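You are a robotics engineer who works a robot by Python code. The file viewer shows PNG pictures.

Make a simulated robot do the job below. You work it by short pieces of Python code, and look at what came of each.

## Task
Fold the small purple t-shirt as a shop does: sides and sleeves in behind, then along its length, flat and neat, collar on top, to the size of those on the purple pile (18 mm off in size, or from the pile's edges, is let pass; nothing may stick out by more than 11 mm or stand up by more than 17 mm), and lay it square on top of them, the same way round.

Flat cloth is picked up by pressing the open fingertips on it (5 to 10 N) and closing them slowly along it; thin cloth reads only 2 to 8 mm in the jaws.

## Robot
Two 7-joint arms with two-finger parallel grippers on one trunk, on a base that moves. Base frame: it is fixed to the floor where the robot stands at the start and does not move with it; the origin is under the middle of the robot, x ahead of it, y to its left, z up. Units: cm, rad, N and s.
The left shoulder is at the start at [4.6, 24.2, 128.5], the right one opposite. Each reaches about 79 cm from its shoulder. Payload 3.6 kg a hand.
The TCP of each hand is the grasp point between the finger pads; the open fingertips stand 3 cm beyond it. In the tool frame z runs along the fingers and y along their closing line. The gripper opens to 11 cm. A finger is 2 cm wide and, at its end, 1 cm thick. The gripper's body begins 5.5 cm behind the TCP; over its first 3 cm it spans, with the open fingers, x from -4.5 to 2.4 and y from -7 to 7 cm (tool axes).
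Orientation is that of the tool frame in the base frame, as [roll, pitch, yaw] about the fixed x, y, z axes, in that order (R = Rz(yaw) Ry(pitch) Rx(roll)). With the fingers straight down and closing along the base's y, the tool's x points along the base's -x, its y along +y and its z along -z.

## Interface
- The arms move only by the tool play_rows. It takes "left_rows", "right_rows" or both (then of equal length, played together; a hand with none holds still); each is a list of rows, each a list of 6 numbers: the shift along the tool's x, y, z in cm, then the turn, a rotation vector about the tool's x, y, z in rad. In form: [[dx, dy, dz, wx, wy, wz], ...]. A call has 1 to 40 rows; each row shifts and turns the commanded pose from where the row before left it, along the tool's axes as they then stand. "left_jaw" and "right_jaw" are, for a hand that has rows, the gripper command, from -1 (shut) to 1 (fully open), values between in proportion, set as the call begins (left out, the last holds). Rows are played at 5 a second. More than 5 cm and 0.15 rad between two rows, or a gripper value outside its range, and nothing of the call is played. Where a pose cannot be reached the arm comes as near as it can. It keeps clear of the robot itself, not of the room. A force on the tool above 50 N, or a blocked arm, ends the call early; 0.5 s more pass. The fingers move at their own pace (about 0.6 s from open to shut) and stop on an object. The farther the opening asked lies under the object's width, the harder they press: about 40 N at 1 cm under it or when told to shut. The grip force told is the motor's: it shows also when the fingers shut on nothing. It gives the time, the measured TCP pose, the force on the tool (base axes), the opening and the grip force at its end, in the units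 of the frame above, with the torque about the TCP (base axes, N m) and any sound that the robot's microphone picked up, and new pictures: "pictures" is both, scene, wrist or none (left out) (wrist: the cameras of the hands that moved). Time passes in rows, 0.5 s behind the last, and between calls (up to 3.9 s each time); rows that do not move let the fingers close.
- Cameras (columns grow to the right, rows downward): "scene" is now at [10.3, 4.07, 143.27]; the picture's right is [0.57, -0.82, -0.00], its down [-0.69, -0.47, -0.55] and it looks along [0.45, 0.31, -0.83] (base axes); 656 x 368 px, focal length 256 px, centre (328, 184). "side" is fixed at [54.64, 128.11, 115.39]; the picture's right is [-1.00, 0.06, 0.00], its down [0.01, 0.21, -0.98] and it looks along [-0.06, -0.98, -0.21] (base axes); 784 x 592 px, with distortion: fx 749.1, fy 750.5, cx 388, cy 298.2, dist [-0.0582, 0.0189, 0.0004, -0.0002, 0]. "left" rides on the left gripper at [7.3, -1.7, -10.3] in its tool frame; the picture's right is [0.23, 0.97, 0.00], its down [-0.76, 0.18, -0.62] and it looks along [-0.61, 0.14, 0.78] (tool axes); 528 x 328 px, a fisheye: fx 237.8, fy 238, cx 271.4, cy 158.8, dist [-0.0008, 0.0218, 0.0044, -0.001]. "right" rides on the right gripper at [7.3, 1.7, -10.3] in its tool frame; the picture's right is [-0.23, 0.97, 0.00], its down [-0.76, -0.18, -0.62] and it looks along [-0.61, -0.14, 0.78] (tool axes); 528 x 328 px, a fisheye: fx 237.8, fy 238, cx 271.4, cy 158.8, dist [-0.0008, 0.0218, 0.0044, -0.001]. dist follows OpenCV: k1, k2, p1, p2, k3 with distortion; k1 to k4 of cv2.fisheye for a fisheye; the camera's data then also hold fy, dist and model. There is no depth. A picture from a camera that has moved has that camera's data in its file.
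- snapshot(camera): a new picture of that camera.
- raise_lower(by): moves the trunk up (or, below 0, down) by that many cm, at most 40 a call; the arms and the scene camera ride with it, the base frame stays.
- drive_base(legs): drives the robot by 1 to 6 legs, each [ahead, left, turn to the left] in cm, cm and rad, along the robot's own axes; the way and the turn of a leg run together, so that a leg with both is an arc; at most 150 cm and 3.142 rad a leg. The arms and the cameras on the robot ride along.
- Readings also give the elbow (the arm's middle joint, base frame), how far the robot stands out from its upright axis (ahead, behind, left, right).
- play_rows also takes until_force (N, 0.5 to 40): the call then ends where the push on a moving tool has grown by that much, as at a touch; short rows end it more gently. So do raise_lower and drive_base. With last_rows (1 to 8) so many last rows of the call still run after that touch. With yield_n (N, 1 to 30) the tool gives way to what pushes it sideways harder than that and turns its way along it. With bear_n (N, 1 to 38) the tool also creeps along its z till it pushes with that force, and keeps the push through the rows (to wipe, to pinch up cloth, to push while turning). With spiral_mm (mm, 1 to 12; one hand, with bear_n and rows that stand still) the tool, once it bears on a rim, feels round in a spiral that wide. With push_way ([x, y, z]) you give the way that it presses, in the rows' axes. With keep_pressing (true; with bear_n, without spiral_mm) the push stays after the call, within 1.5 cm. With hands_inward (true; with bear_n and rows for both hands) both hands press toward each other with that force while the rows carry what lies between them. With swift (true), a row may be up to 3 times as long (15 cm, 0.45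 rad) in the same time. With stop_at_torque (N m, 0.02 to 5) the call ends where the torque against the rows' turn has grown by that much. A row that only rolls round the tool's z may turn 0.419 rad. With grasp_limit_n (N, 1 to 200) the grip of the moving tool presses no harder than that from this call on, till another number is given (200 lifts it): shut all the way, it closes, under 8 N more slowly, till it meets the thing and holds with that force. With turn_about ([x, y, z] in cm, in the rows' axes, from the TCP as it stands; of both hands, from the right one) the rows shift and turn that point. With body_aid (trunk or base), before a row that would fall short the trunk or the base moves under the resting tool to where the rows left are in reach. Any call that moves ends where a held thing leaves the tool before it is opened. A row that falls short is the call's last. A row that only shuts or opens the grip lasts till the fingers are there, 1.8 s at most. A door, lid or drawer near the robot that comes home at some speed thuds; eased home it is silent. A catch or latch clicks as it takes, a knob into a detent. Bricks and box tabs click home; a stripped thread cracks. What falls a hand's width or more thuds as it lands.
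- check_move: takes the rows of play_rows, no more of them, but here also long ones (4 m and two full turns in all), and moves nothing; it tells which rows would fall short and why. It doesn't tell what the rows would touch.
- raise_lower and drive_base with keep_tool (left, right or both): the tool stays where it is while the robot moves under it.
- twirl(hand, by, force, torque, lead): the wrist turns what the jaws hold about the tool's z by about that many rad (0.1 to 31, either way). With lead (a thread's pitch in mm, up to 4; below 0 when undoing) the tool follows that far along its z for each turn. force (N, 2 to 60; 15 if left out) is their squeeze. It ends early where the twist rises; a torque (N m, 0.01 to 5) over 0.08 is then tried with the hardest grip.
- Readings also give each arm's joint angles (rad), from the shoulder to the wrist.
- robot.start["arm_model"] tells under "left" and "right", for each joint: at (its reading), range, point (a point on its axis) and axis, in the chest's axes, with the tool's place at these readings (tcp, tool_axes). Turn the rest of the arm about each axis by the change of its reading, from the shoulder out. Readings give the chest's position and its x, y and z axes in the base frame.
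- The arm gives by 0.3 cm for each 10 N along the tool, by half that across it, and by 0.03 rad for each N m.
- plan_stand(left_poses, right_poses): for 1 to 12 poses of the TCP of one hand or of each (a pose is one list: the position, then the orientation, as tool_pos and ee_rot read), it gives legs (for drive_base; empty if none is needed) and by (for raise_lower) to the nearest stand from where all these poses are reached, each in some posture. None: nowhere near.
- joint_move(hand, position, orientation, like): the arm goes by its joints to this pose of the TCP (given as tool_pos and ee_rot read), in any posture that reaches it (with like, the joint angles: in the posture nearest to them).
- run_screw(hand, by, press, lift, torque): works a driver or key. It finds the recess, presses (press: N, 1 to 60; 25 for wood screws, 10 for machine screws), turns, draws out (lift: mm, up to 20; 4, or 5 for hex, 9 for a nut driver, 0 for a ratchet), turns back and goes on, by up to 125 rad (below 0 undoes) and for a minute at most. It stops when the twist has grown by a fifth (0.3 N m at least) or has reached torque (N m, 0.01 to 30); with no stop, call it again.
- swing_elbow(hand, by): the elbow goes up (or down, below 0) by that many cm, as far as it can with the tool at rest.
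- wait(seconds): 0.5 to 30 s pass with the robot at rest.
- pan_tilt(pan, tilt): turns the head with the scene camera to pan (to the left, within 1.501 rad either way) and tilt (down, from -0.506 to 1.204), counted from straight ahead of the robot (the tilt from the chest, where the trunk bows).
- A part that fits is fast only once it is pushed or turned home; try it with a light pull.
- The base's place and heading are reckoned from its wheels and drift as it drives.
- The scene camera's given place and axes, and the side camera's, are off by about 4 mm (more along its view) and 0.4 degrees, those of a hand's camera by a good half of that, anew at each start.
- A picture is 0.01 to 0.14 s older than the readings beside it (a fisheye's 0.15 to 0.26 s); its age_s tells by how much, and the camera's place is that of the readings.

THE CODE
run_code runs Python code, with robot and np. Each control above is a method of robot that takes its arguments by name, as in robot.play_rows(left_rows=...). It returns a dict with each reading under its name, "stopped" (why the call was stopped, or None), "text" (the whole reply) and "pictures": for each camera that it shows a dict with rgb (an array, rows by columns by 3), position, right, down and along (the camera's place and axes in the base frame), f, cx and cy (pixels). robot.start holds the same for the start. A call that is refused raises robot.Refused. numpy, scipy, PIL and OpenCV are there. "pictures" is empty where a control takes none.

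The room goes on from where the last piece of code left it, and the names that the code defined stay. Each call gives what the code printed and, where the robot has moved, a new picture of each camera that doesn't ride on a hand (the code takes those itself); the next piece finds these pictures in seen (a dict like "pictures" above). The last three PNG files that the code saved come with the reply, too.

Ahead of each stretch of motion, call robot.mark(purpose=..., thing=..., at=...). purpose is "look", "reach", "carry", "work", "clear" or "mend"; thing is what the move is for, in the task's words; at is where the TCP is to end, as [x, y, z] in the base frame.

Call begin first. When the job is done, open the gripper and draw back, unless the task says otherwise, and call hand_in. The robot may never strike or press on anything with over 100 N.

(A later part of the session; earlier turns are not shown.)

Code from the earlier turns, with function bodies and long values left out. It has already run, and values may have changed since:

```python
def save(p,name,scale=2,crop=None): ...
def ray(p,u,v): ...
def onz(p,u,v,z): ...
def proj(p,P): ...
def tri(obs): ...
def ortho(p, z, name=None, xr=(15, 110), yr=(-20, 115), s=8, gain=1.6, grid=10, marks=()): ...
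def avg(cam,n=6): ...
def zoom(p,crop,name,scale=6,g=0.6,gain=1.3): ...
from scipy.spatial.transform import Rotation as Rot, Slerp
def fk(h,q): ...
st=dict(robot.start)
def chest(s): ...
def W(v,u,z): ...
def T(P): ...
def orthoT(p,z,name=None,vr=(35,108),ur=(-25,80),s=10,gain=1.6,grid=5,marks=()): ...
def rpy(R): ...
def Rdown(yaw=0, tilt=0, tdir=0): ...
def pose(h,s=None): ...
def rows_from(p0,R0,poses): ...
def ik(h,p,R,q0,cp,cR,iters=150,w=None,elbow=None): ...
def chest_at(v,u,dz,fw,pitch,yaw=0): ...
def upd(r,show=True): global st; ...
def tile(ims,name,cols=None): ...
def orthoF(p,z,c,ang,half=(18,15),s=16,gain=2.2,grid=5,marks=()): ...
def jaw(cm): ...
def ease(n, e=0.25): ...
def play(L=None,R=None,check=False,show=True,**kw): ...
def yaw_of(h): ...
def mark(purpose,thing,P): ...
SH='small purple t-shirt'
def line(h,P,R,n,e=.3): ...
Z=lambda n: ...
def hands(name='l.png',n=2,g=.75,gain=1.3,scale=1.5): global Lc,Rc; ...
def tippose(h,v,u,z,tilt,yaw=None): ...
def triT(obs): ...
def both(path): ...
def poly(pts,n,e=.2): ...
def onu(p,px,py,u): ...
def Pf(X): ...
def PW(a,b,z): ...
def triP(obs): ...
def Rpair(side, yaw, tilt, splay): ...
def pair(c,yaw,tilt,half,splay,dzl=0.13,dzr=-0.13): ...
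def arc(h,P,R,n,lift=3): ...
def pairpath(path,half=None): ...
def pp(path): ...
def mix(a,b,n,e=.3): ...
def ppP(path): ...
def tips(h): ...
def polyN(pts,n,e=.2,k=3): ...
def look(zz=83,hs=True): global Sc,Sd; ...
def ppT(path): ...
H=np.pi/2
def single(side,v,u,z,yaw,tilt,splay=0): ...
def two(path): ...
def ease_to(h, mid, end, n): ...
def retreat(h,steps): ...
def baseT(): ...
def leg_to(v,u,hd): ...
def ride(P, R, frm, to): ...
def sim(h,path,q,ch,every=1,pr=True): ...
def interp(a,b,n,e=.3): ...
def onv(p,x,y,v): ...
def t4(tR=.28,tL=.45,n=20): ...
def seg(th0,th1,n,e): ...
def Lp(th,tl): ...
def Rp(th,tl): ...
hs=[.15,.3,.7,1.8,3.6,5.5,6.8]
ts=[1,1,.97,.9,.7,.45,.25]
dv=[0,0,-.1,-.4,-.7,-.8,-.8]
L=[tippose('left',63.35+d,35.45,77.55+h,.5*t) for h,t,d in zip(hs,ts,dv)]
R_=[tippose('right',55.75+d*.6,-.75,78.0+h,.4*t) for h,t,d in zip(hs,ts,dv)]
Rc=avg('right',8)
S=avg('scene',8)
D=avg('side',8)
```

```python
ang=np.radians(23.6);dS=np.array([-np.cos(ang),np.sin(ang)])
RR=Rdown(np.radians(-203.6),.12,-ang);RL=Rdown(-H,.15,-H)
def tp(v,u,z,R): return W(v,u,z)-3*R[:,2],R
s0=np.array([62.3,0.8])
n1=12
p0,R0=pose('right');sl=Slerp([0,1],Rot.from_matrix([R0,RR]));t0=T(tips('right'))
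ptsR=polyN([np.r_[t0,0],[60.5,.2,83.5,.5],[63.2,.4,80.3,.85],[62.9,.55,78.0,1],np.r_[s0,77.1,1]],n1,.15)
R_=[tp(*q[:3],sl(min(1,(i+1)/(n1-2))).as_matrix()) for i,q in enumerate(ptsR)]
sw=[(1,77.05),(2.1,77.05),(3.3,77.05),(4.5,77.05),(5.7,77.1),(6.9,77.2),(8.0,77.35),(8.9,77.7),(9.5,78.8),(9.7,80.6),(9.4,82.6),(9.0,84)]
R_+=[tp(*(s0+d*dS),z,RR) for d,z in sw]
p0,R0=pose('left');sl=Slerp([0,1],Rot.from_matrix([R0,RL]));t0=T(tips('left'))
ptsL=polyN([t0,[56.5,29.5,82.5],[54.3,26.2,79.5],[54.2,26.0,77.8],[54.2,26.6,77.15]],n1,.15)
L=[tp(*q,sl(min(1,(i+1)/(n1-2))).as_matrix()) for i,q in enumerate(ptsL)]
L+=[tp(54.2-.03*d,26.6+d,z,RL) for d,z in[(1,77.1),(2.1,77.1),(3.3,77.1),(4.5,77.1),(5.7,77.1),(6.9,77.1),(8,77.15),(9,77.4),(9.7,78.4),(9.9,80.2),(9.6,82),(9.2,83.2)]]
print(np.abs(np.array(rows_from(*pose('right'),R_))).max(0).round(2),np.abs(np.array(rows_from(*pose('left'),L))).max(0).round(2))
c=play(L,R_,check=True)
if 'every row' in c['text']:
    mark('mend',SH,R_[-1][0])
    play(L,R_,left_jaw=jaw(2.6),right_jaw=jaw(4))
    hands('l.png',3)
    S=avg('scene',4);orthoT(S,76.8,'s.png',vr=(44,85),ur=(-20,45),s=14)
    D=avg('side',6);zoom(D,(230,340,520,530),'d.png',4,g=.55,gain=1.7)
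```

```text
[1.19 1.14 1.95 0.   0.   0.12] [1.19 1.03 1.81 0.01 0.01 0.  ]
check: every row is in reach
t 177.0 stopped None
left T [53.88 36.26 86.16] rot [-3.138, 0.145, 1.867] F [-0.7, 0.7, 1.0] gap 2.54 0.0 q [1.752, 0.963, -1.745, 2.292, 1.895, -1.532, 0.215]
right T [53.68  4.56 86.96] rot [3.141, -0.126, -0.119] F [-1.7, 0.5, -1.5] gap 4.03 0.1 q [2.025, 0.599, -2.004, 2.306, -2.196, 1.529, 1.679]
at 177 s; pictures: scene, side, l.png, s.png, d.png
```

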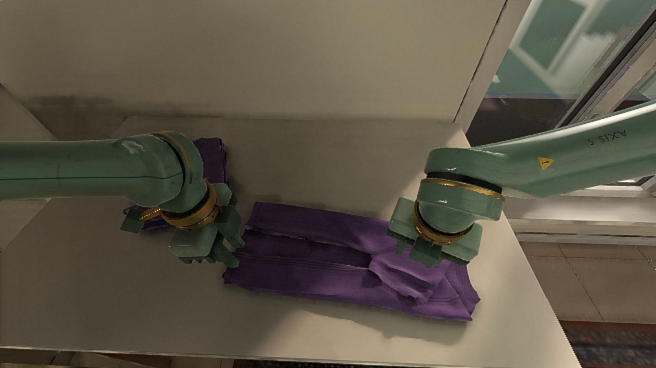

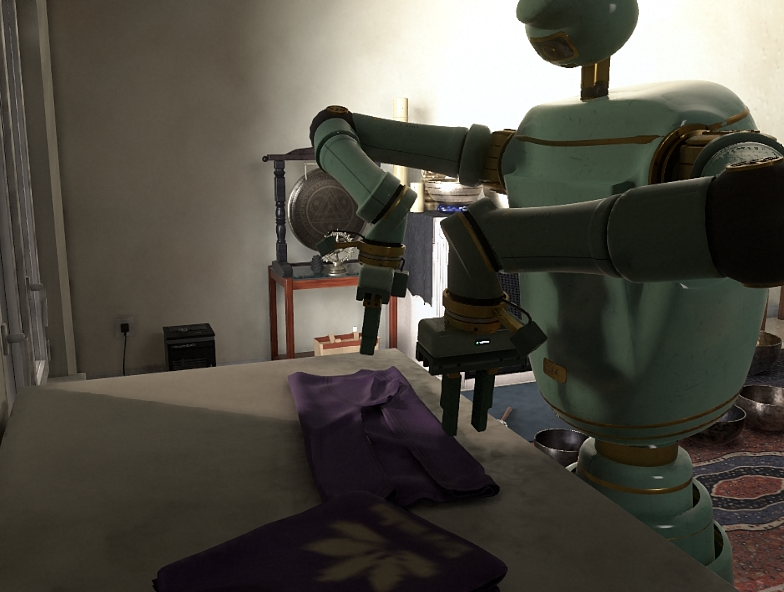

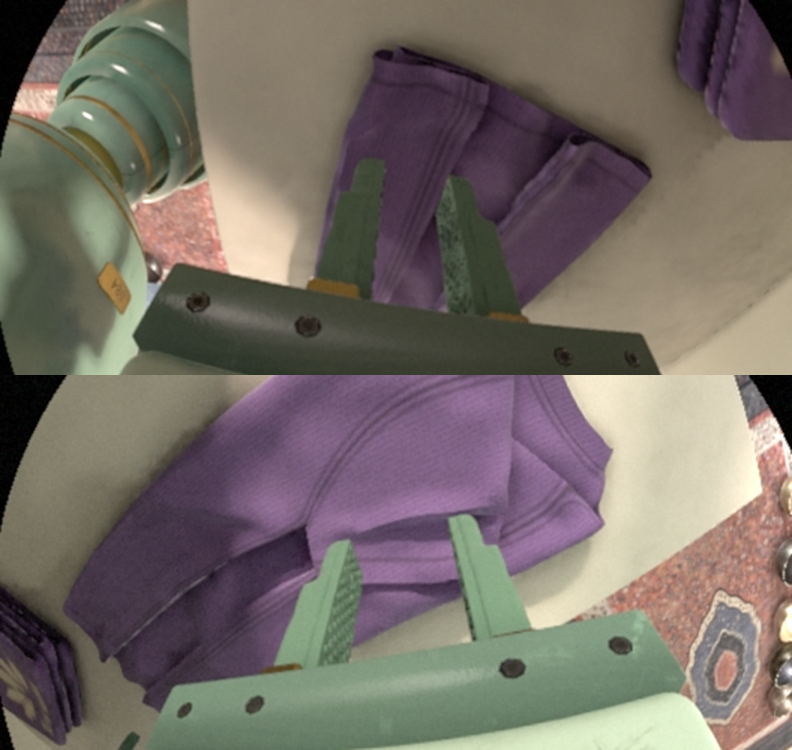

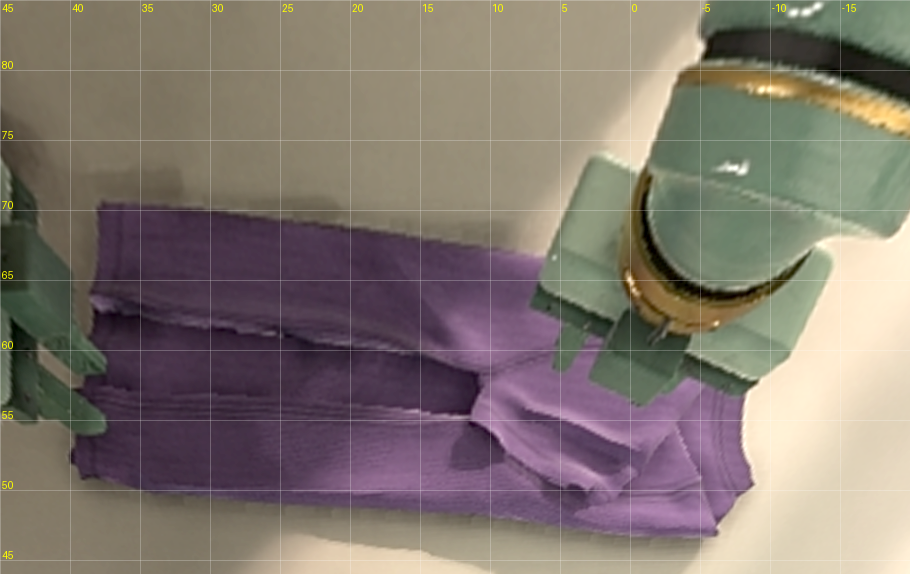

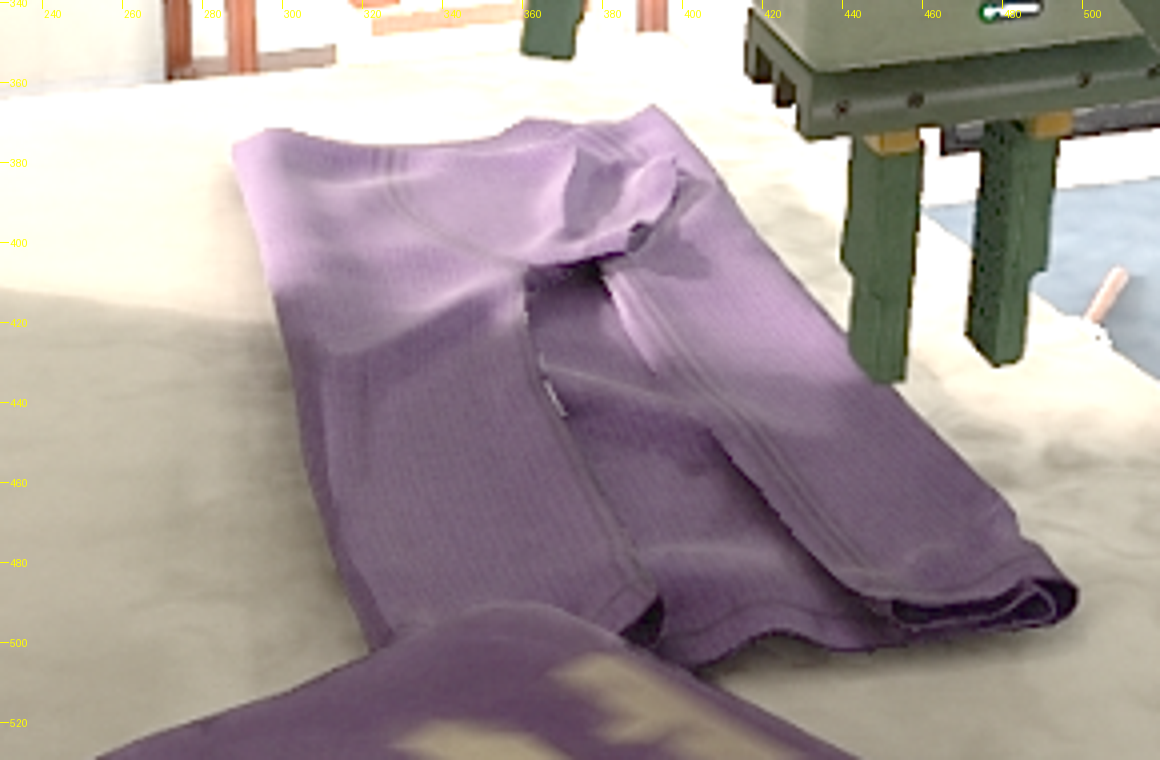

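```python
qL0=[1.8,.3,-1.7,.9,2.0,-1.6,-.4];qR0=[1.8,.2,-1.8,.8,-1.9,1.6,1.6]
def chest_model(v,u,hd,dz):
    # from readings: trunk 0 -> 2.67 ahead, pitch .0735 ; trunk -18 -> 8.3 ahead, pitch .231
    k=-dz/17.93
    return chest_at(v,u,dz,5.63*k,.0735+.1575*k,hd)
def reach_err(v,u,hd,dz,a,tilt,half=7.3,z=83.2):
    L,R_=ppP([(a,-.45,z,0,tilt,half,0)]);ch=chest_model(v,u,hd,dz)
    out=[]
    for h,p,q0 in(('left',L[0],qL0),('right',R_[0],qR0)):
        q,e,el=ik(h,*p,q0,*ch,iters=60);out+=[round(e,1),round(q[3],2)]
    return out
for v,u,dz in((23.7,28,-10),(24,32,-10),(19.5,32,-18),(22,32,-14),(25,34,-10)):
    for hd in(.35,.45,.55):
        print(v,u,dz,hd,[reach_err(v,u,hd,dz,8.3,t) for t in(.2,0,-.2,-.4)])
```

```text
23.7 28 -10 0.35 [[np.float64(0.0), np.float64(0.9), np.float64(1.9), np.float64(0.11)], [np.float64(0.3), np.float64(0.18), np.float64(4.9), np.float64(0.06)], [np.float64(3.8), np.float64(0.1), np.float64(7.9), np.float64(0.06)], [np.float64(7.2), np.float64(0.1), np.float64(11.0), np.float64(0.06)]]
23.7 28 -10 0.45 [[np.float64(0.0), np.float64(0.6), np.float64(0.0), np.float64(0.4)], [np.float64(2.4), np.float64(0.1), np.float64(2.9), np.float64(0.06)], [np.float64(5.8), np.float64(0.1), np.float64(6.0), np.float64(0.06)], [np.float64(9.1), np.float64(0.1), np.float64(9.2), np.float64(0.06)]]
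23.7 28 -10 0.55 [[np.float64(1.1), np.float64(0.33), np.float64(0.0), np.float64(0.8)], [np.float64(4.5), np.float64(0.1), np.float64(1.0), np.float64(0.15)], [np.float64(7.8), np.float64(0.1), np.float64(4.1), np.float64(0.06)], [np.float64(11.0), np.float64(0.1), np.float64(7.3), np.float64(0.06)]]
24 32 -10 0.35 [[np.float64(0.0), np.float64(0.98), np.float64(0.0), np.float64(0.51)], [np.float64(0.0), np.float64(0.49), np.float64(2.6), np.float64(0.06)], [np.float64(3.0), np.float64(0.1), np.float64(5.7), np.float64(0.06)], [np.float64(6.3), np.float64(0.1), np.float64(9.0), np.float64(0.06)]]
24 32 -10 0.45 [[np.float64(0.0), np.float64(0.73), np.float64(0.0), np.float64(0.85)], [np.float64(1.6), np.float64(0.13), np.float64(0.7), np.float64(0.11)], [np.float64(5.0), np.float64(0.1), np.float64(3.8), np.float64(0.06)], [np.float64(8.3), np.float64(0.1), np.float64(7.1), np.float64(0.06)]]
24 32 -10 0.55 [[np.float64(0.2), np.float64(0.19), np.float64(0.0), np.float64(1.07)], [np.float64(3.6), np.float64(0.14), np.float64(0.0), np.float64(0.68)], [np.float64(7.0), np.float64(0.1), np.float64(2.0), np.float64(0.11)], [np.float64(10.2), np.float64(0.1), np.float64(5.2), np.float64(0.06)]]
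19.5 32 -18 0.35 [[np.float64(0.0), np.float64(0.93), np.float64(0.0), np.float64(0.58)], [np.float64(0.1), np.float64(0.19), np.float64(2.4), np.float64(0.09)], [np.float64(3.5), np.float64(0.1), np.float64(5.7), np.float64(0.06)], [np.float64(6.8), np.float64(0.1), np.float64(9.1), np.float64(0.06)]]
19.5 32 -18 0.45 [[np.float64(0.0), np.float64(0.63), np.float64(0.0), np.float64(0.9)], [np.float64(2.2), np.float64(0.1), np.float64(0.4), np.float64(0.14)], [np.float64(5.6), np.float64(0.1), np.float64(3.7), np.float64(0.06)], [np.float64(8.8), np.float64(0.1), np.float64(7.1), np.float64(0.06)]]
19.5 32 -18 0.55 [[np.float64(3.0), np.float64(0.26), np.float64(0.0), np.float64(1.11)], [np.float64(4.4), np.float64(0.11), np.float64(0.0), np.float64(0.72)], [np.float64(7.7), np.float64(0.1), np.float64(1.8), np.float64(0.13)], [np.float64(10.8), np.float64(0.1), np.float64(5.2), np.float64(0.06)]]
22 32 -14 0.35 [[np.float64(0.0), np.float64(0.99), np.float64(0.0), np.float64(0.6)], [np.float64(0.0), np.float64(0.49), np.float64(2.3), np.float64(0.1)], [np.float64(2.9), np.float64(0.1), np.float64(5.4), np.float64(0.06)], [np.float64(6.3), np.float64(0.1), np.float64(8.8), np.float64(0.06)]]
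22 32 -14 0.45 [[np.float64(0.0), np.float64(0.74), np.float64(0.0), np.float64(0.91)], [np.float64(1.6), np.float64(0.1), np.float64(0.2), np.float64(0.19)], [np.float64(5.0), np.float64(0.1), np.float64(3.5), np.float64(0.06)], [np.float64(8.2), np.float64(0.1), np.float64(6.9), np.float64(0.06)]]
22 32 -14 0.55 [[np.float64(0.2), np.float64(0.19), np.float64(0.0), np.float64(1.12)], [np.float64(3.7), np.float64(0.13), np.float64(0.0), np.float64(0.74)], [np.float64(7.0), np.float64(0.1), np.float64(1.6), np.float64(0.13)], [np.float64(10.2), np.float64(0.1), np.float64(4.9), np.float64(0.06)]]
25 34 -10 0.35 [[np.float64(0.0), np.float64(1.08), np.float64(0.0), np.float64(0.8)], [np.float64(0.0), np.float64(0.69), np.float64(1.0), np.float64(0.07)], [np.float64(2.0), np.float64(0.1), np.float64(4.2), np.float64(0.06)], [np.float64(5.3), np.float64(0.1), np.float64(7.5), np.float64(0.06)]]
25 34 -10 0.45 [[np.float64(0.0), np.float64(0.86), np.float64(0.0), np.float64(1.03)], [np.float64(0.6), np.float64(0.29), np.float64(0.0), np.float64(0.61)], [np.float64(4.0), np.float64(0.1), np.float64(2.3), np.float64(0.1)], [np.float64(7.3), np.float64(0.1), np.float64(5.6), np.float64(0.06)]]
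25 34 -10 0.55 [[np.float64(0.0), np.float64(0.54), np.float64(0.0), np.float64(1.21)], [np.float64(2.7), np.float64(0.28), np.float64(0.0), np.float64(0.9)], [np.float64(6.0), np.float64(0.1), np.float64(0.3), np.float64(0.16)], [np.float64(9.2), np.float64(0.1), np.float64(3.7), np.float64(0.07)]]
at 177 s; pictures: none, as the robot has not moved
```

```python
Lc=avg('left',6);Rc=avg('right',6);S=avg('scene',6)
tile([orthoT(p,76.7,None,vr=(44,76),ur=ur,s=20,grid=2,gain=1.6) for p,ur in((Lc,(24,48)),(Rc,(-14,14)))],'o.png',2)
p=robot.start['pictures']['scene'];zoom(p,(0,0,656,368),'s0.png',2,g=.7,gain=1.3)
```

```text
at 177 s; pictures: o.png, s0.png
```

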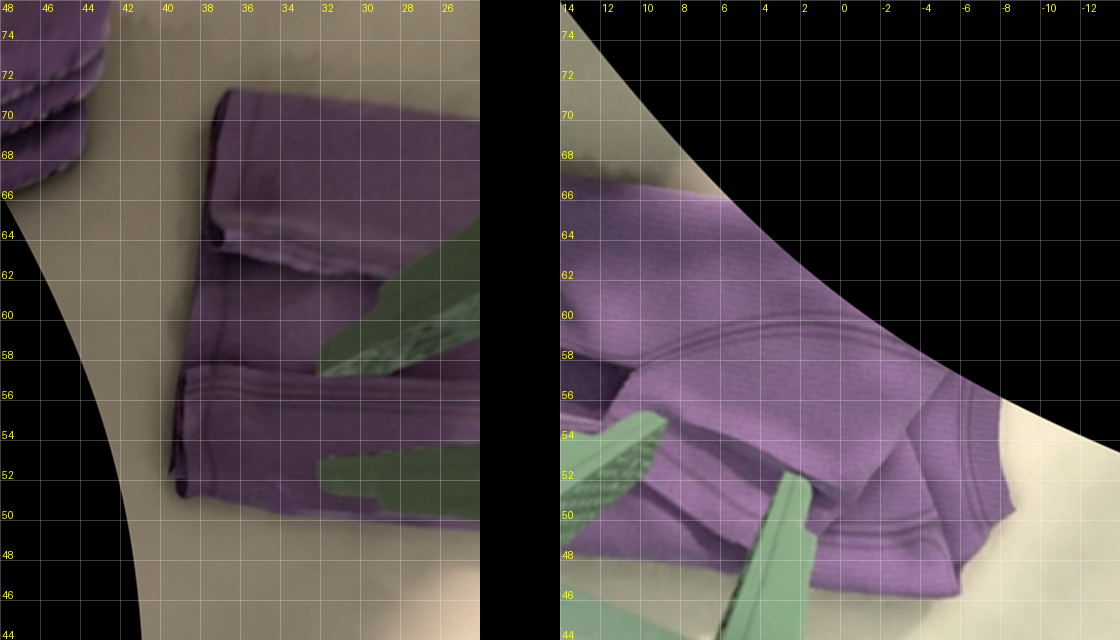

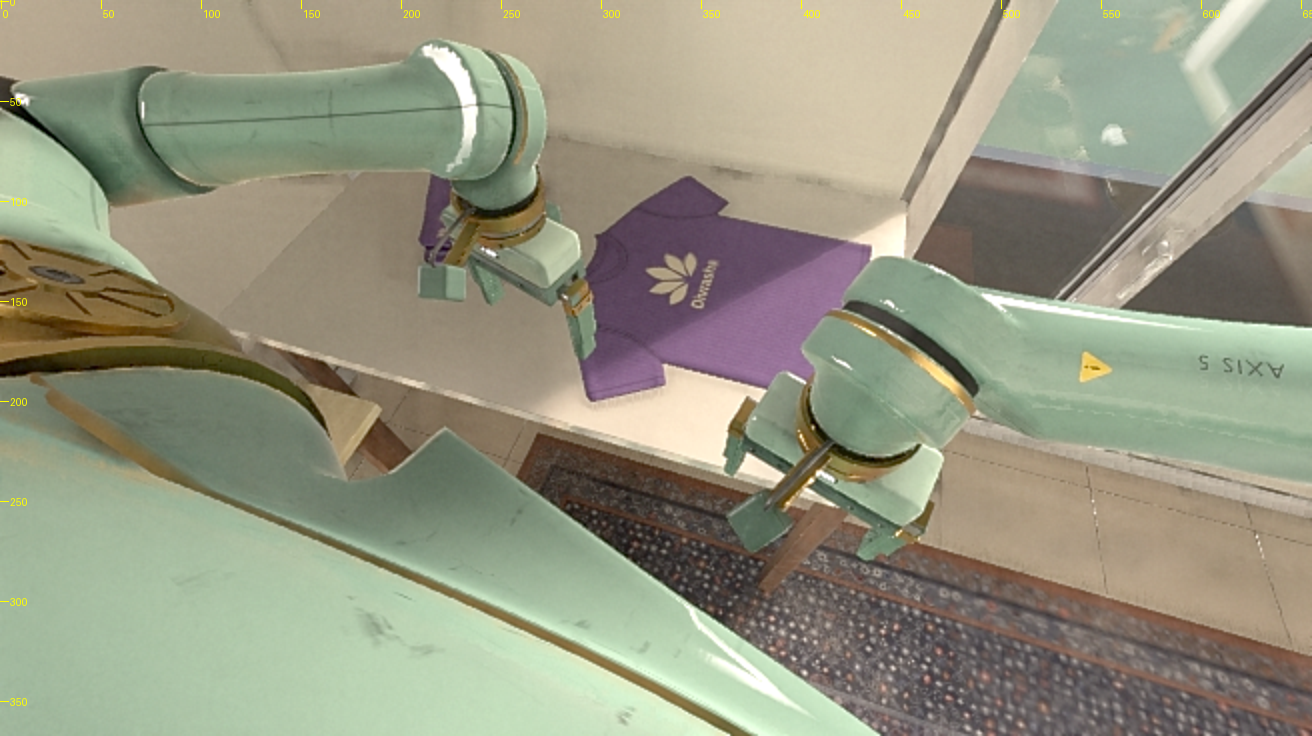

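```python
YS=H-.1;ax=np.array([np.cos(YS),np.sin(YS)])
N0=np.array([55.9,-9.25])   # middle of the neck tips
def sp(s,z,tilt,half=7.0,o=0,yaw=None):
    c=N0+s*ax+o*np.array([-ax[1],ax[0]]);return (c[0],c[1],z,YS if yaw is None else yaw,tilt,half,0.03)
print(N0+46.7*ax)
B3=(15.0,23.5,0.);B4=(13.0,3.5,-.0)
for h,k in(('left',0),('right',1)):
    ch=chest_model(*B3,-17.93);a=ride(*pose(h),baseT(),B3)
    path=interp(a,ppT([sp(46.7,76.5,0)])[k][0],10)+ppT(mix(sp(46.7,76.5,0),sp(34,96,0),6))[k]
    q,_=sim(h,path,st[h+'_joint angles'],ch,4)
    ch=chest_model(*B4,-17.93)
    q,_=sim(h,ppT(mix(sp(14,96,0),sp(3.2,77.6,.25),6)+[sp(2,76.6,0)])[k],q,ch,3)
```

```text
[60.56222056 37.21669452]
l 0 [54. 41. 86.] e 0.01 q [ 1.76  0.94 -1.75  2.3   1.88 -1.53  0.3 ] el [ 46.  71. 109.]
l 4 [54. 40. 83.] e 0.0 q [ 1.75  0.83 -1.85  2.29  1.73 -1.51  1.11] el [ 48.  69. 108.]
l 8 [54. 38. 80.] e 0.02 q [ 1.73  0.7  -1.93  2.24  1.67 -1.52  1.89] el [ 51.  66. 107.]
l 12 [53. 32. 89.] e 0.0 q [ 1.97  0.49 -1.82  2.24  2.03 -1.61  2.11] el [ 54.  60. 114.]
l 15 [52. 25. 99.] e 0.0 q [ 2.2   0.29 -1.68  2.08  2.38 -1.67  2.15] el [ 54.  54. 122.]
l 0 [50.  4. 97.] e 0.0 q [ 2.17  0.24 -1.71  2.06  2.34 -1.66  2.17] el [ 52.  32. 121.]
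l 3 [49. -3. 86.] e 0.0 q [ 1.98 -0.14 -1.9   1.77  2.18 -1.64  2.25] el [ 53.  21. 115.]
l 6 [49. -7. 80.] e 0.0 q [ 1.77 -0.16 -1.93  1.69  1.88 -1.45  2.2 ] el [ 53.  20. 108.]
r 0 [55. 11. 87.] e 0.02 q [ 2.02  0.58 -2.    2.28 -2.18  1.52  1.66] el [ 52. -15. 115.]
r 4 [61. 23. 83.] e 0.0 q [ 1.88  0.18 -1.93  1.74 -2.02  1.47  1.39] el [ 56.  -4. 112.]
r 8 [67. 35. 80.] e 0.01 q [ 1.71 -0.3  -1.92  0.87 -1.85  1.51  0.83] el [ 54.  11. 107.]
r 12 [67. 30. 89.] e 0.01 q [ 1.93 -0.07 -1.85  1.23 -1.8   1.61  0.86] el [ 56.   4. 113.]
r 15 [66. 24. 99.] e 0.0 q [ 2.14  0.15 -1.8   1.45 -1.73  1.75  0.8 ] el [ 55.  -2. 120.]
r 0 [64.  3. 97.] e 0.0 q [ 2.1   0.19 -1.8   1.5  -1.74  1.7   0.83] el [ 53. -24. 119.]
r 3 [64. -4. 86.] e 0.0 q [ 1.86  0.5  -1.84  1.75 -1.88  1.37  0.93] el [ 52. -33. 111.]
r 6 [63. -8. 79.] e 0.02 q [ 1.81  0.46 -1.97  1.69 -1.98  1.4   0.93] el [ 52. -32. 109.]
at 177 s; pictures: none, as the robot has not moved
```

```python
B3=(14.4,23.8,0.)
gL,gR=[x[0] for x in ppT([sp(46.8,80.0,0)])]
mark('reach',SH,gL[0])
r=upd(robot.drive_base(legs=[leg_to(*B3)]),False);print(baseT(),st['stopped'])
L=arc('left',*gL,14);R_=arc('right',*gR,14)
p0,R0=pose('left');sl=Slerp([0,1],Rot.from_matrix([R0,gL[1]]));L=[(p,sl(min(1,(i+1)/12)).as_matrix()) for i,(p,_) in enumerate(L)]
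print(np.abs(np.array(rows_from(*pose('right'),R_))).max(0).round(2),np.abs(np.array(rows_from(*pose('left'),L))).max(0).round(2))
c=play(L,R_,check=True)
if 'every row' in c['text']:
    r=play(L,R_,left_jaw=jaw(4),right_jaw=jaw(4))
    hands('l.png',4)
    tile([orthoT(p,76.7,None,vr=(46,76),ur=(24,48),s=20,grid=2,gain=1.6) for p in(Lc,Rc)],'o.png',2)
    S=avg('scene',4);orthoT(S,76.8,'s.png',vr=(40,85),ur=(-20,45),s=14)
```

```text
(np.float64(14.33474748248287), np.float64(23.522234473226625), -0.0010000000000000009) None
[0.61 3.63 0.63 0.   0.01 0.03] [0.37 0.26 0.47 0.01 0.01 0.12]
check: every row is in reach
t 181.7 stopped None
left T [53.53 38.06 83.12] rot [3.142, 0.03, -2.948] F [-0.4, 0.1, -0.2] gap 3.96 0.1 q [1.836, 0.705, -1.941, 2.25, 1.784, -1.525, 1.923]
right T [67.65 36.62 82.81] rot [3.14, 0.028, 0.194] F [-1.6, 0.0, -0.8] gap 4.03 0.1 q [1.735, -0.38, -1.901, 0.71, -1.824, 1.599, 0.695]
at 182 s; pictures: scene, side, l.png, o.png, s.png
```

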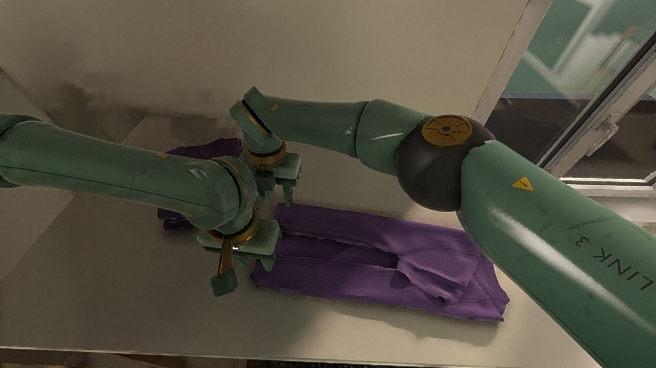

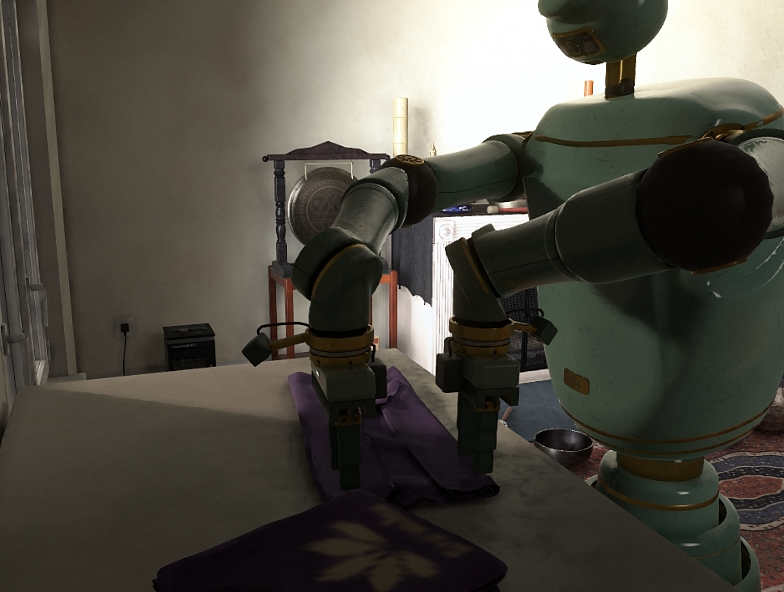

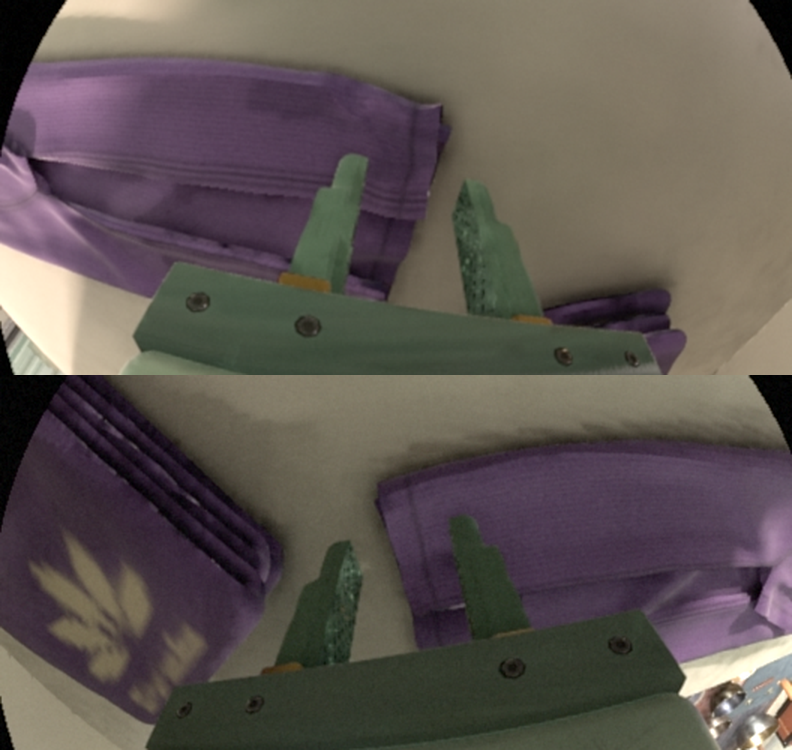

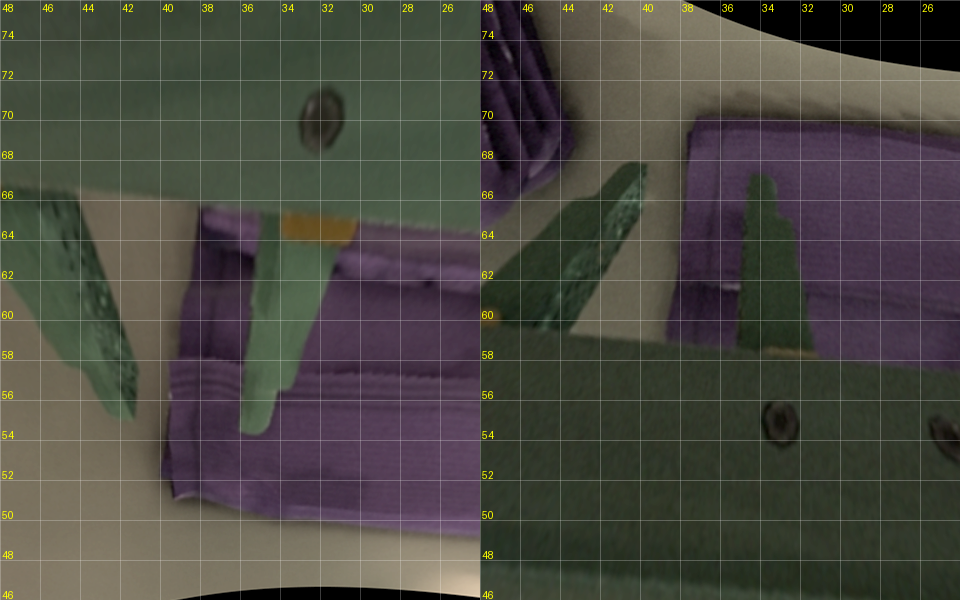

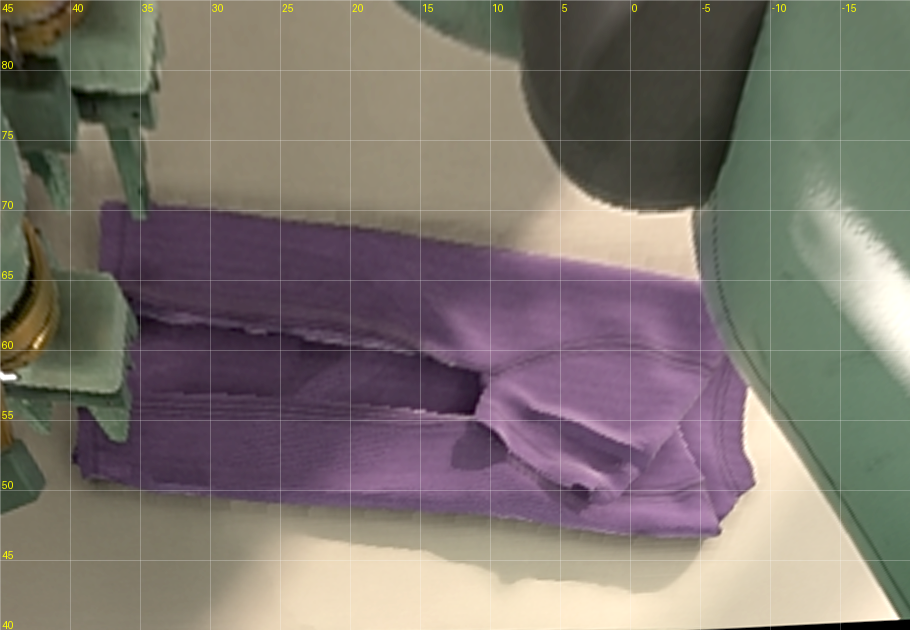

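```python
gL=single('left',53.8,38.25,77.2,YS,0,.02);gR=single('right',67.35,36.5,77.2,YS,0,.02)
mark('reach',SH,gL[0])
play(line('left',*gL,4),line('right',*gR,4),show=False)
upd(robot.play_rows(left_rows=Z(7),right_rows=Z(7),bear_n=7))
upd(robot.play_rows(left_rows=Z(7),right_rows=Z(7),bear_n=7,left_jaw=-1,right_jaw=-1,grasp_limit_n=25))
hands('l.png',3)
S=avg('scene',4);orthoT(S,76.8,'s.png',vr=(40,85),ur=(-20,45),s=14)
```

```text
t 184.5 stopped None
left T [53.73 38.23 79.6 ] rot [-3.136, 0.021, -2.95] F [-0.6, 0.7, 6.4] gap 3.96 0.1 q [1.74, 0.698, -1.962, 2.19, 1.682, -1.48, 1.881]
right T [67.35 36.48 79.25] rot [3.138, 0.018, 0.194] F [-1.2, 1.2, 7.3] gap 4.03 0.0 q [1.656, -0.398, -1.929, 0.663, -1.847, 1.538, 0.707]
t 187.5 stopped None
left T [53.73 38.2  79.62] rot [-3.136, 0.026, -2.951] F [1.4, -0.3, 6.7] gap 0.36 24.1 q [1.74, 0.702, -1.962, 2.194, 1.674, -1.478, 1.885]
right T [67.35 36.44 79.26] rot [-3.142, 0.017, 0.188] F [-1.3, -0.9, 6.9] gap 0.36 24.7 q [1.656, -0.394, -1.927, 0.67, -1.847, 1.534, 0.716]
at 188 s; pictures: scene, side, l.png, s.png
```

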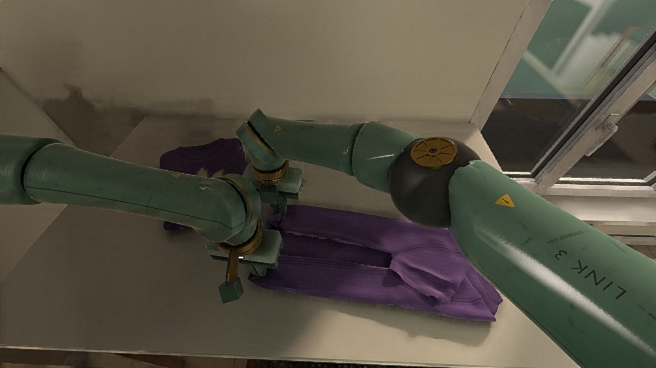

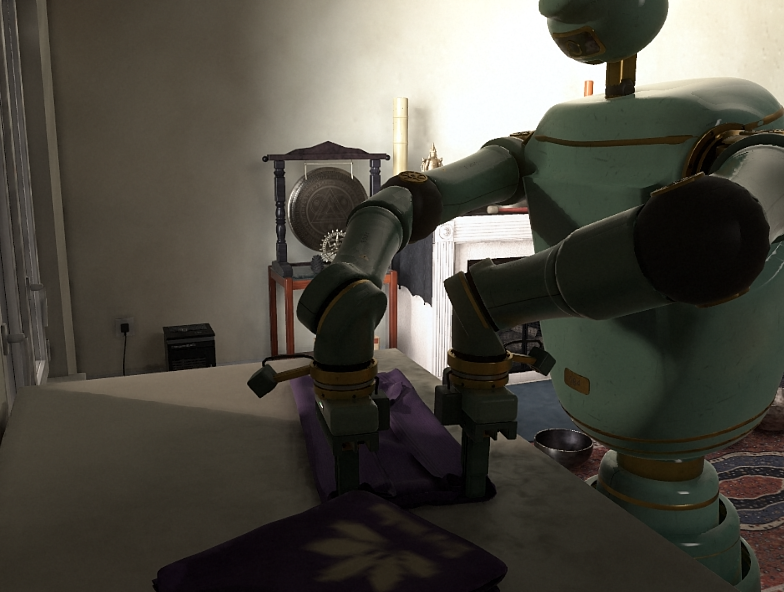

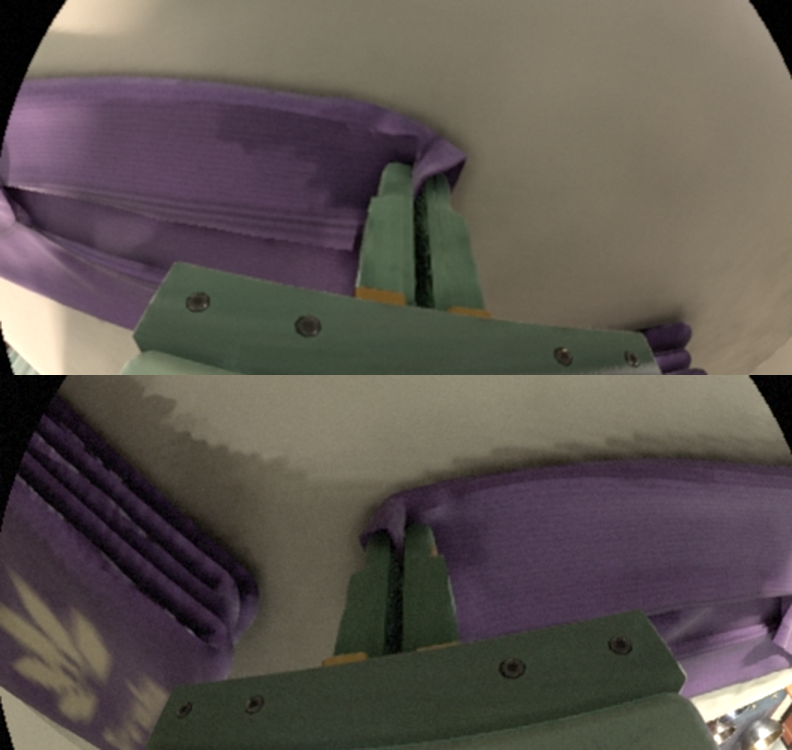

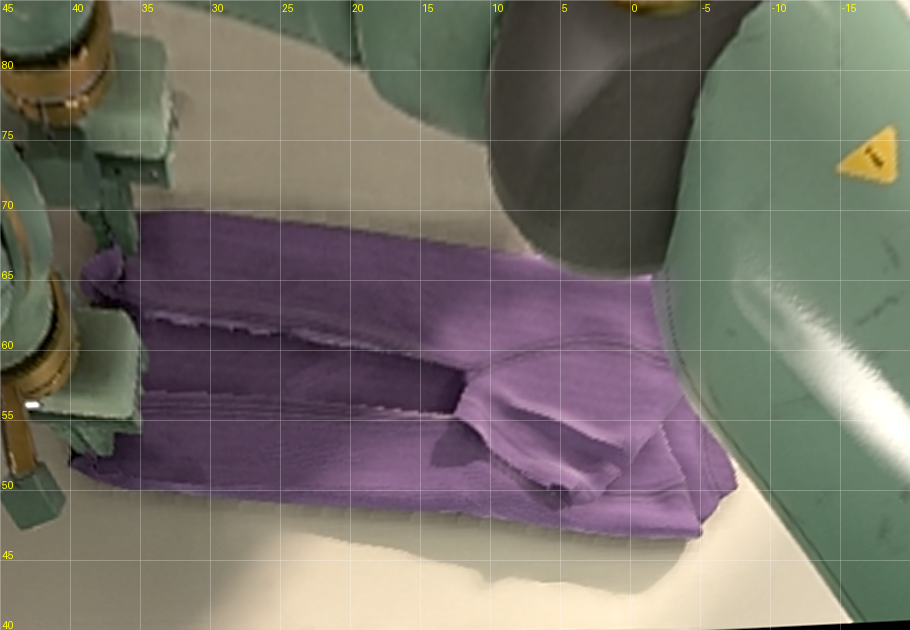

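```python
N0=np.array([55.95,-8.15])
c0=(T(tips('left'))+T(tips('right')))/2;s0=float((c0[:2]-N0)@ax);o0=float((c0[:2]-N0)@np.array([-ax[1],ax[0]]));print(s0,o0,np.linalg.norm(tips('left')-tips('right'))/2)
def sp(s,z,tilt,half=7.0,o=0,yaw=None,splay=.02):
    c=N0+s*ax+o*np.array([-ax[1],ax[0]]);return (c[0],c[1],z,YS if yaw is None else yaw,tilt,half,splay)
up=polyN([(s0,76.5,6.85),(s0-.7,80,6.95),(s0-3,85.5,7.05),(s0-6.5,90.3,7.05),(s0-11,93.5,7.05)],10,.25,k=2)
L,R_=ppT([sp(s,z,0,hf,o0) for s,z,hf in up])
mark('work',SH,W(*sp(4,78,0)[:3]))
c=play(L,R_,check=True)
if 'every row' in c['text']:
    play(L,R_,show=False)
    b=baseT();r=upd(robot.drive_base(legs=[leg_to(b[0]-19.5*ax[0],b[1]-19.5*ax[1],0)]));print(baseT())
    hands('l.png',3)
    S=avg('scene',4);orthoT(S,76.8,'s.png',vr=(40,85),ur=(-20,45),s=14)
```

```text
45.69229262170459 -0.04022076664026821 6.800553284606962
check: every row is in reach
t 192.3 stopped None
left T [50.53  8.08 96.23] rot [3.135, 0.014, -2.946] F [0.2, -0.2, -0.7] gap 0.36 24.2 q [2.169, 0.342, -1.778, 2.112, 2.295, -1.597, 2.075]
right T [64.76  6.81 95.98] rot [-3.138, 0.028, 0.202] F [-1.5, 0.0, -0.9] gap 0.36 23.7 q [2.059, 0.075, -1.806, 1.354, -1.765, 1.714, 0.794]
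(np.float64(12.219770589012688), np.float64(4.220486553929595), 0.01100000000000001)
at 193 s; pictures: scene, side, l.png, s.png
```

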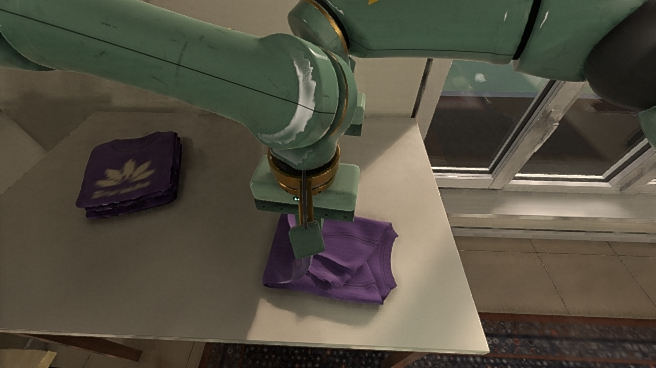

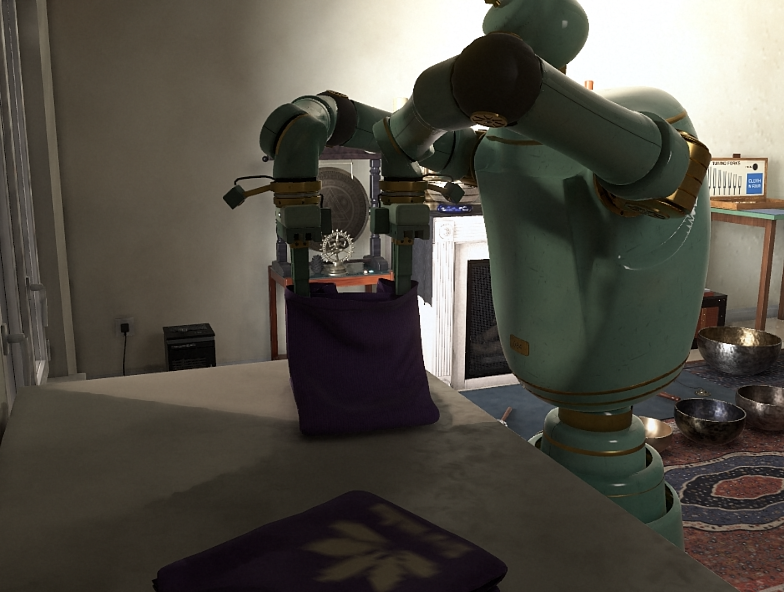

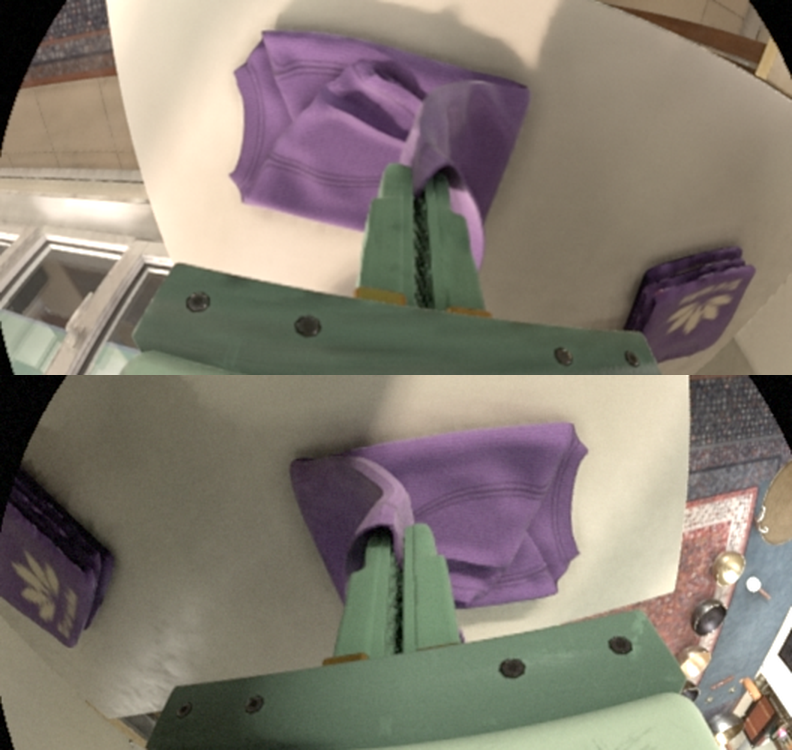

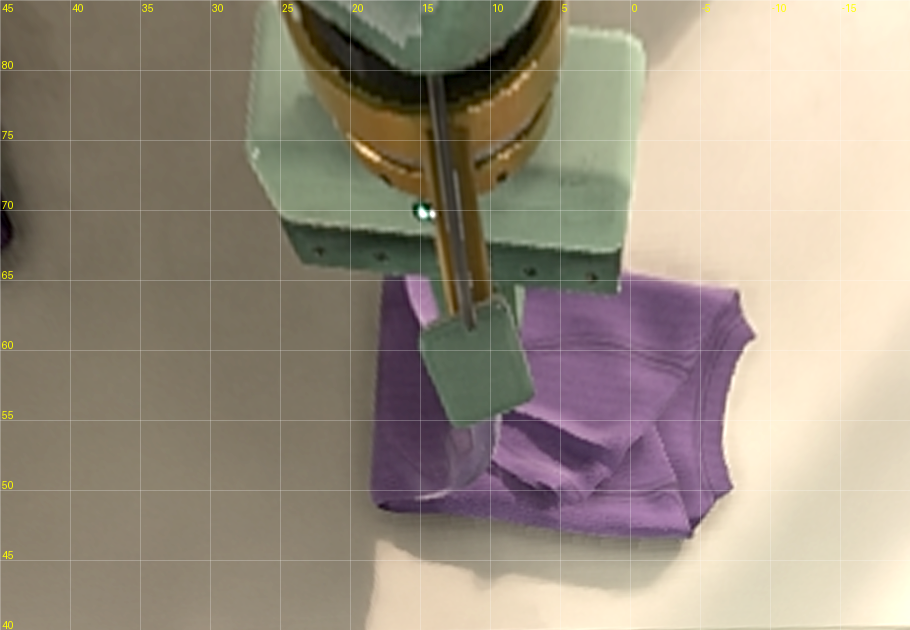

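```python
Lc=avg('left',6);Rc=avg('right',6);S=avg('scene',6)
tile([orthoT(p,76.9,None,vr=(42,72),ur=(-12,22),s=16,grid=2,gain=1.4) for p in(Lc,Rc,S)],'o.png',2)
print(triT([(Lc,156,49),(Rc,386,119)]),triT([(Lc,153,118),(Rc,392,48)]),triT([(Lc,175,21),(Rc,371,145)]),triT([(Lc,163,135),(Rc,382,32)]))
```

```text
(array([50.64, -7.08, 76.62]), [0.01, 0.01]) (array([61.61, -8.88, 76.45]), [0.03, 0.03]) (array([46.82, -4.06, 77.25]), [0.03, 0.03]) (array([64.24, -7.34, 77.11]), [0.13, 0.13])
at 193 s; pictures: o.png
```

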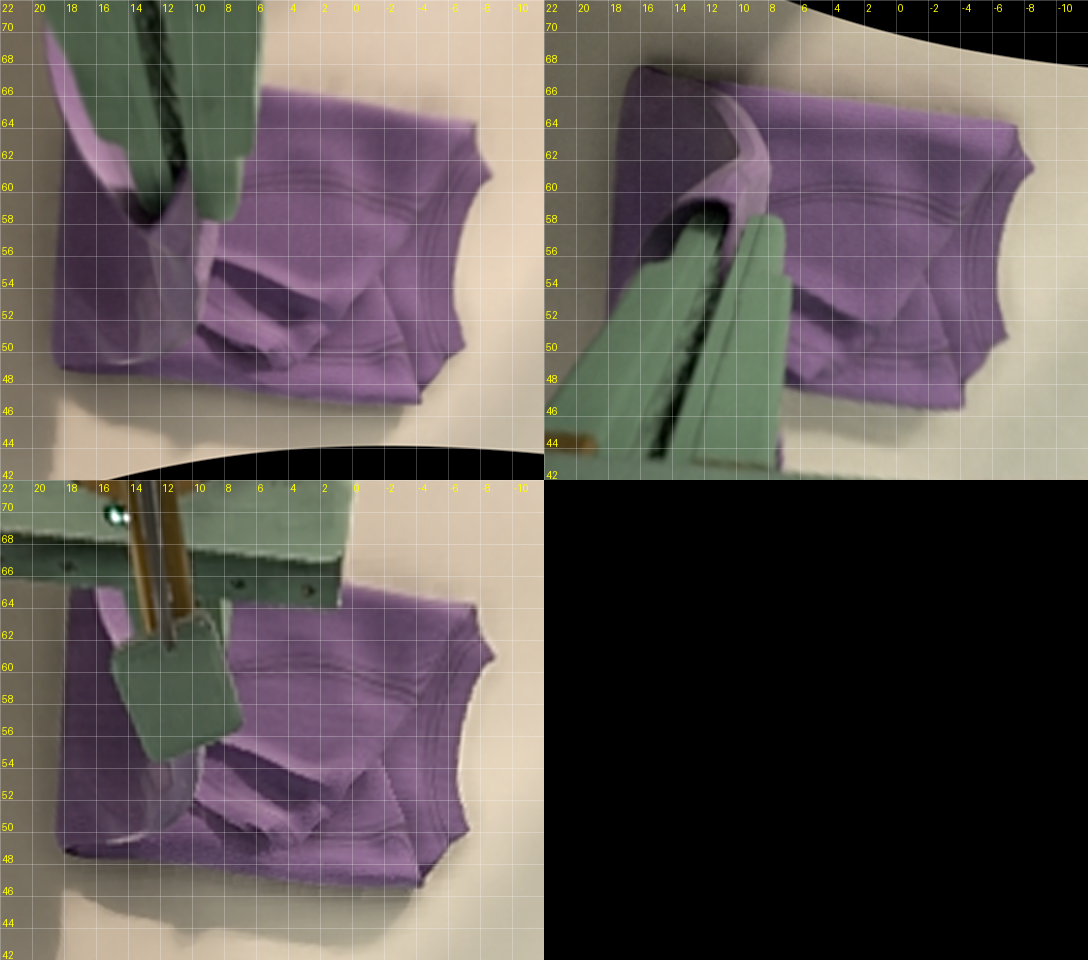

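```python
YS=H-.135;ax=np.array([np.sin(.124),np.cos(.124)]);N0=np.array([55.5,-5.7])  # now: middle of the shoulder corners
c0=(T(tips('left'))+T(tips('right')))/2;s0=float((c0[:2]-N0)@ax);o0=float((c0[:2]-N0)@np.array([-ax[1],ax[0]]));print(s0,o0,c0)
dn=polyN([(s0,c0[2],o0,0,H-.09),(8.3,89.3,o0*.5,.1,H-.11),(5,84.6,0,.2,H-.125),(3.1,80.3,0,.3,YS),(2.6,77.9,0,.33,YS)],12,.25,k=2)
L,R_=ppT([sp(s,z,t,7.05,o,y) for s,z,o,t,y in dn])
c=play(L,R_,check=True)
if 'every row' in c['text']:
    play(L,R_)
    hands('l.png',3)
    S=avg('scene',4);tile([orthoT(p,77.2,None,vr=(42,72),ur=(-12,22),s=16,grid=2,gain=1.4) for p in(Lc,Rc,S)],'o.png',2)
    D=avg('side',6);zoom(D,(260,330,470,460),'d.png',5,g=.55,gain=1.5)
```

```text
13.322278987484813 -0.4780373934604447 [57.62209937  7.46086363 93.10577723]
check: every row is in reach
t 195.3 stopped None
left T [48.6  -3.04 80.87] rot [2.812, 0.024, -2.99] F [-0.1, 0.3, 0.6] gap 0.36 24.0 q [1.848, -0.3, -2.002, 1.571, 2.183, -1.752, 2.243]
right T [62.71 -5.   80.59] rot [-2.81, 0.021, 0.164] F [-2.0, -0.5, -0.2] gap 0.36 23.5 q [1.672, 0.625, -1.799, 1.778, -1.937, 1.154, 0.962]
at 195 s; pictures: scene, side, l.png, o.png, d.png
```

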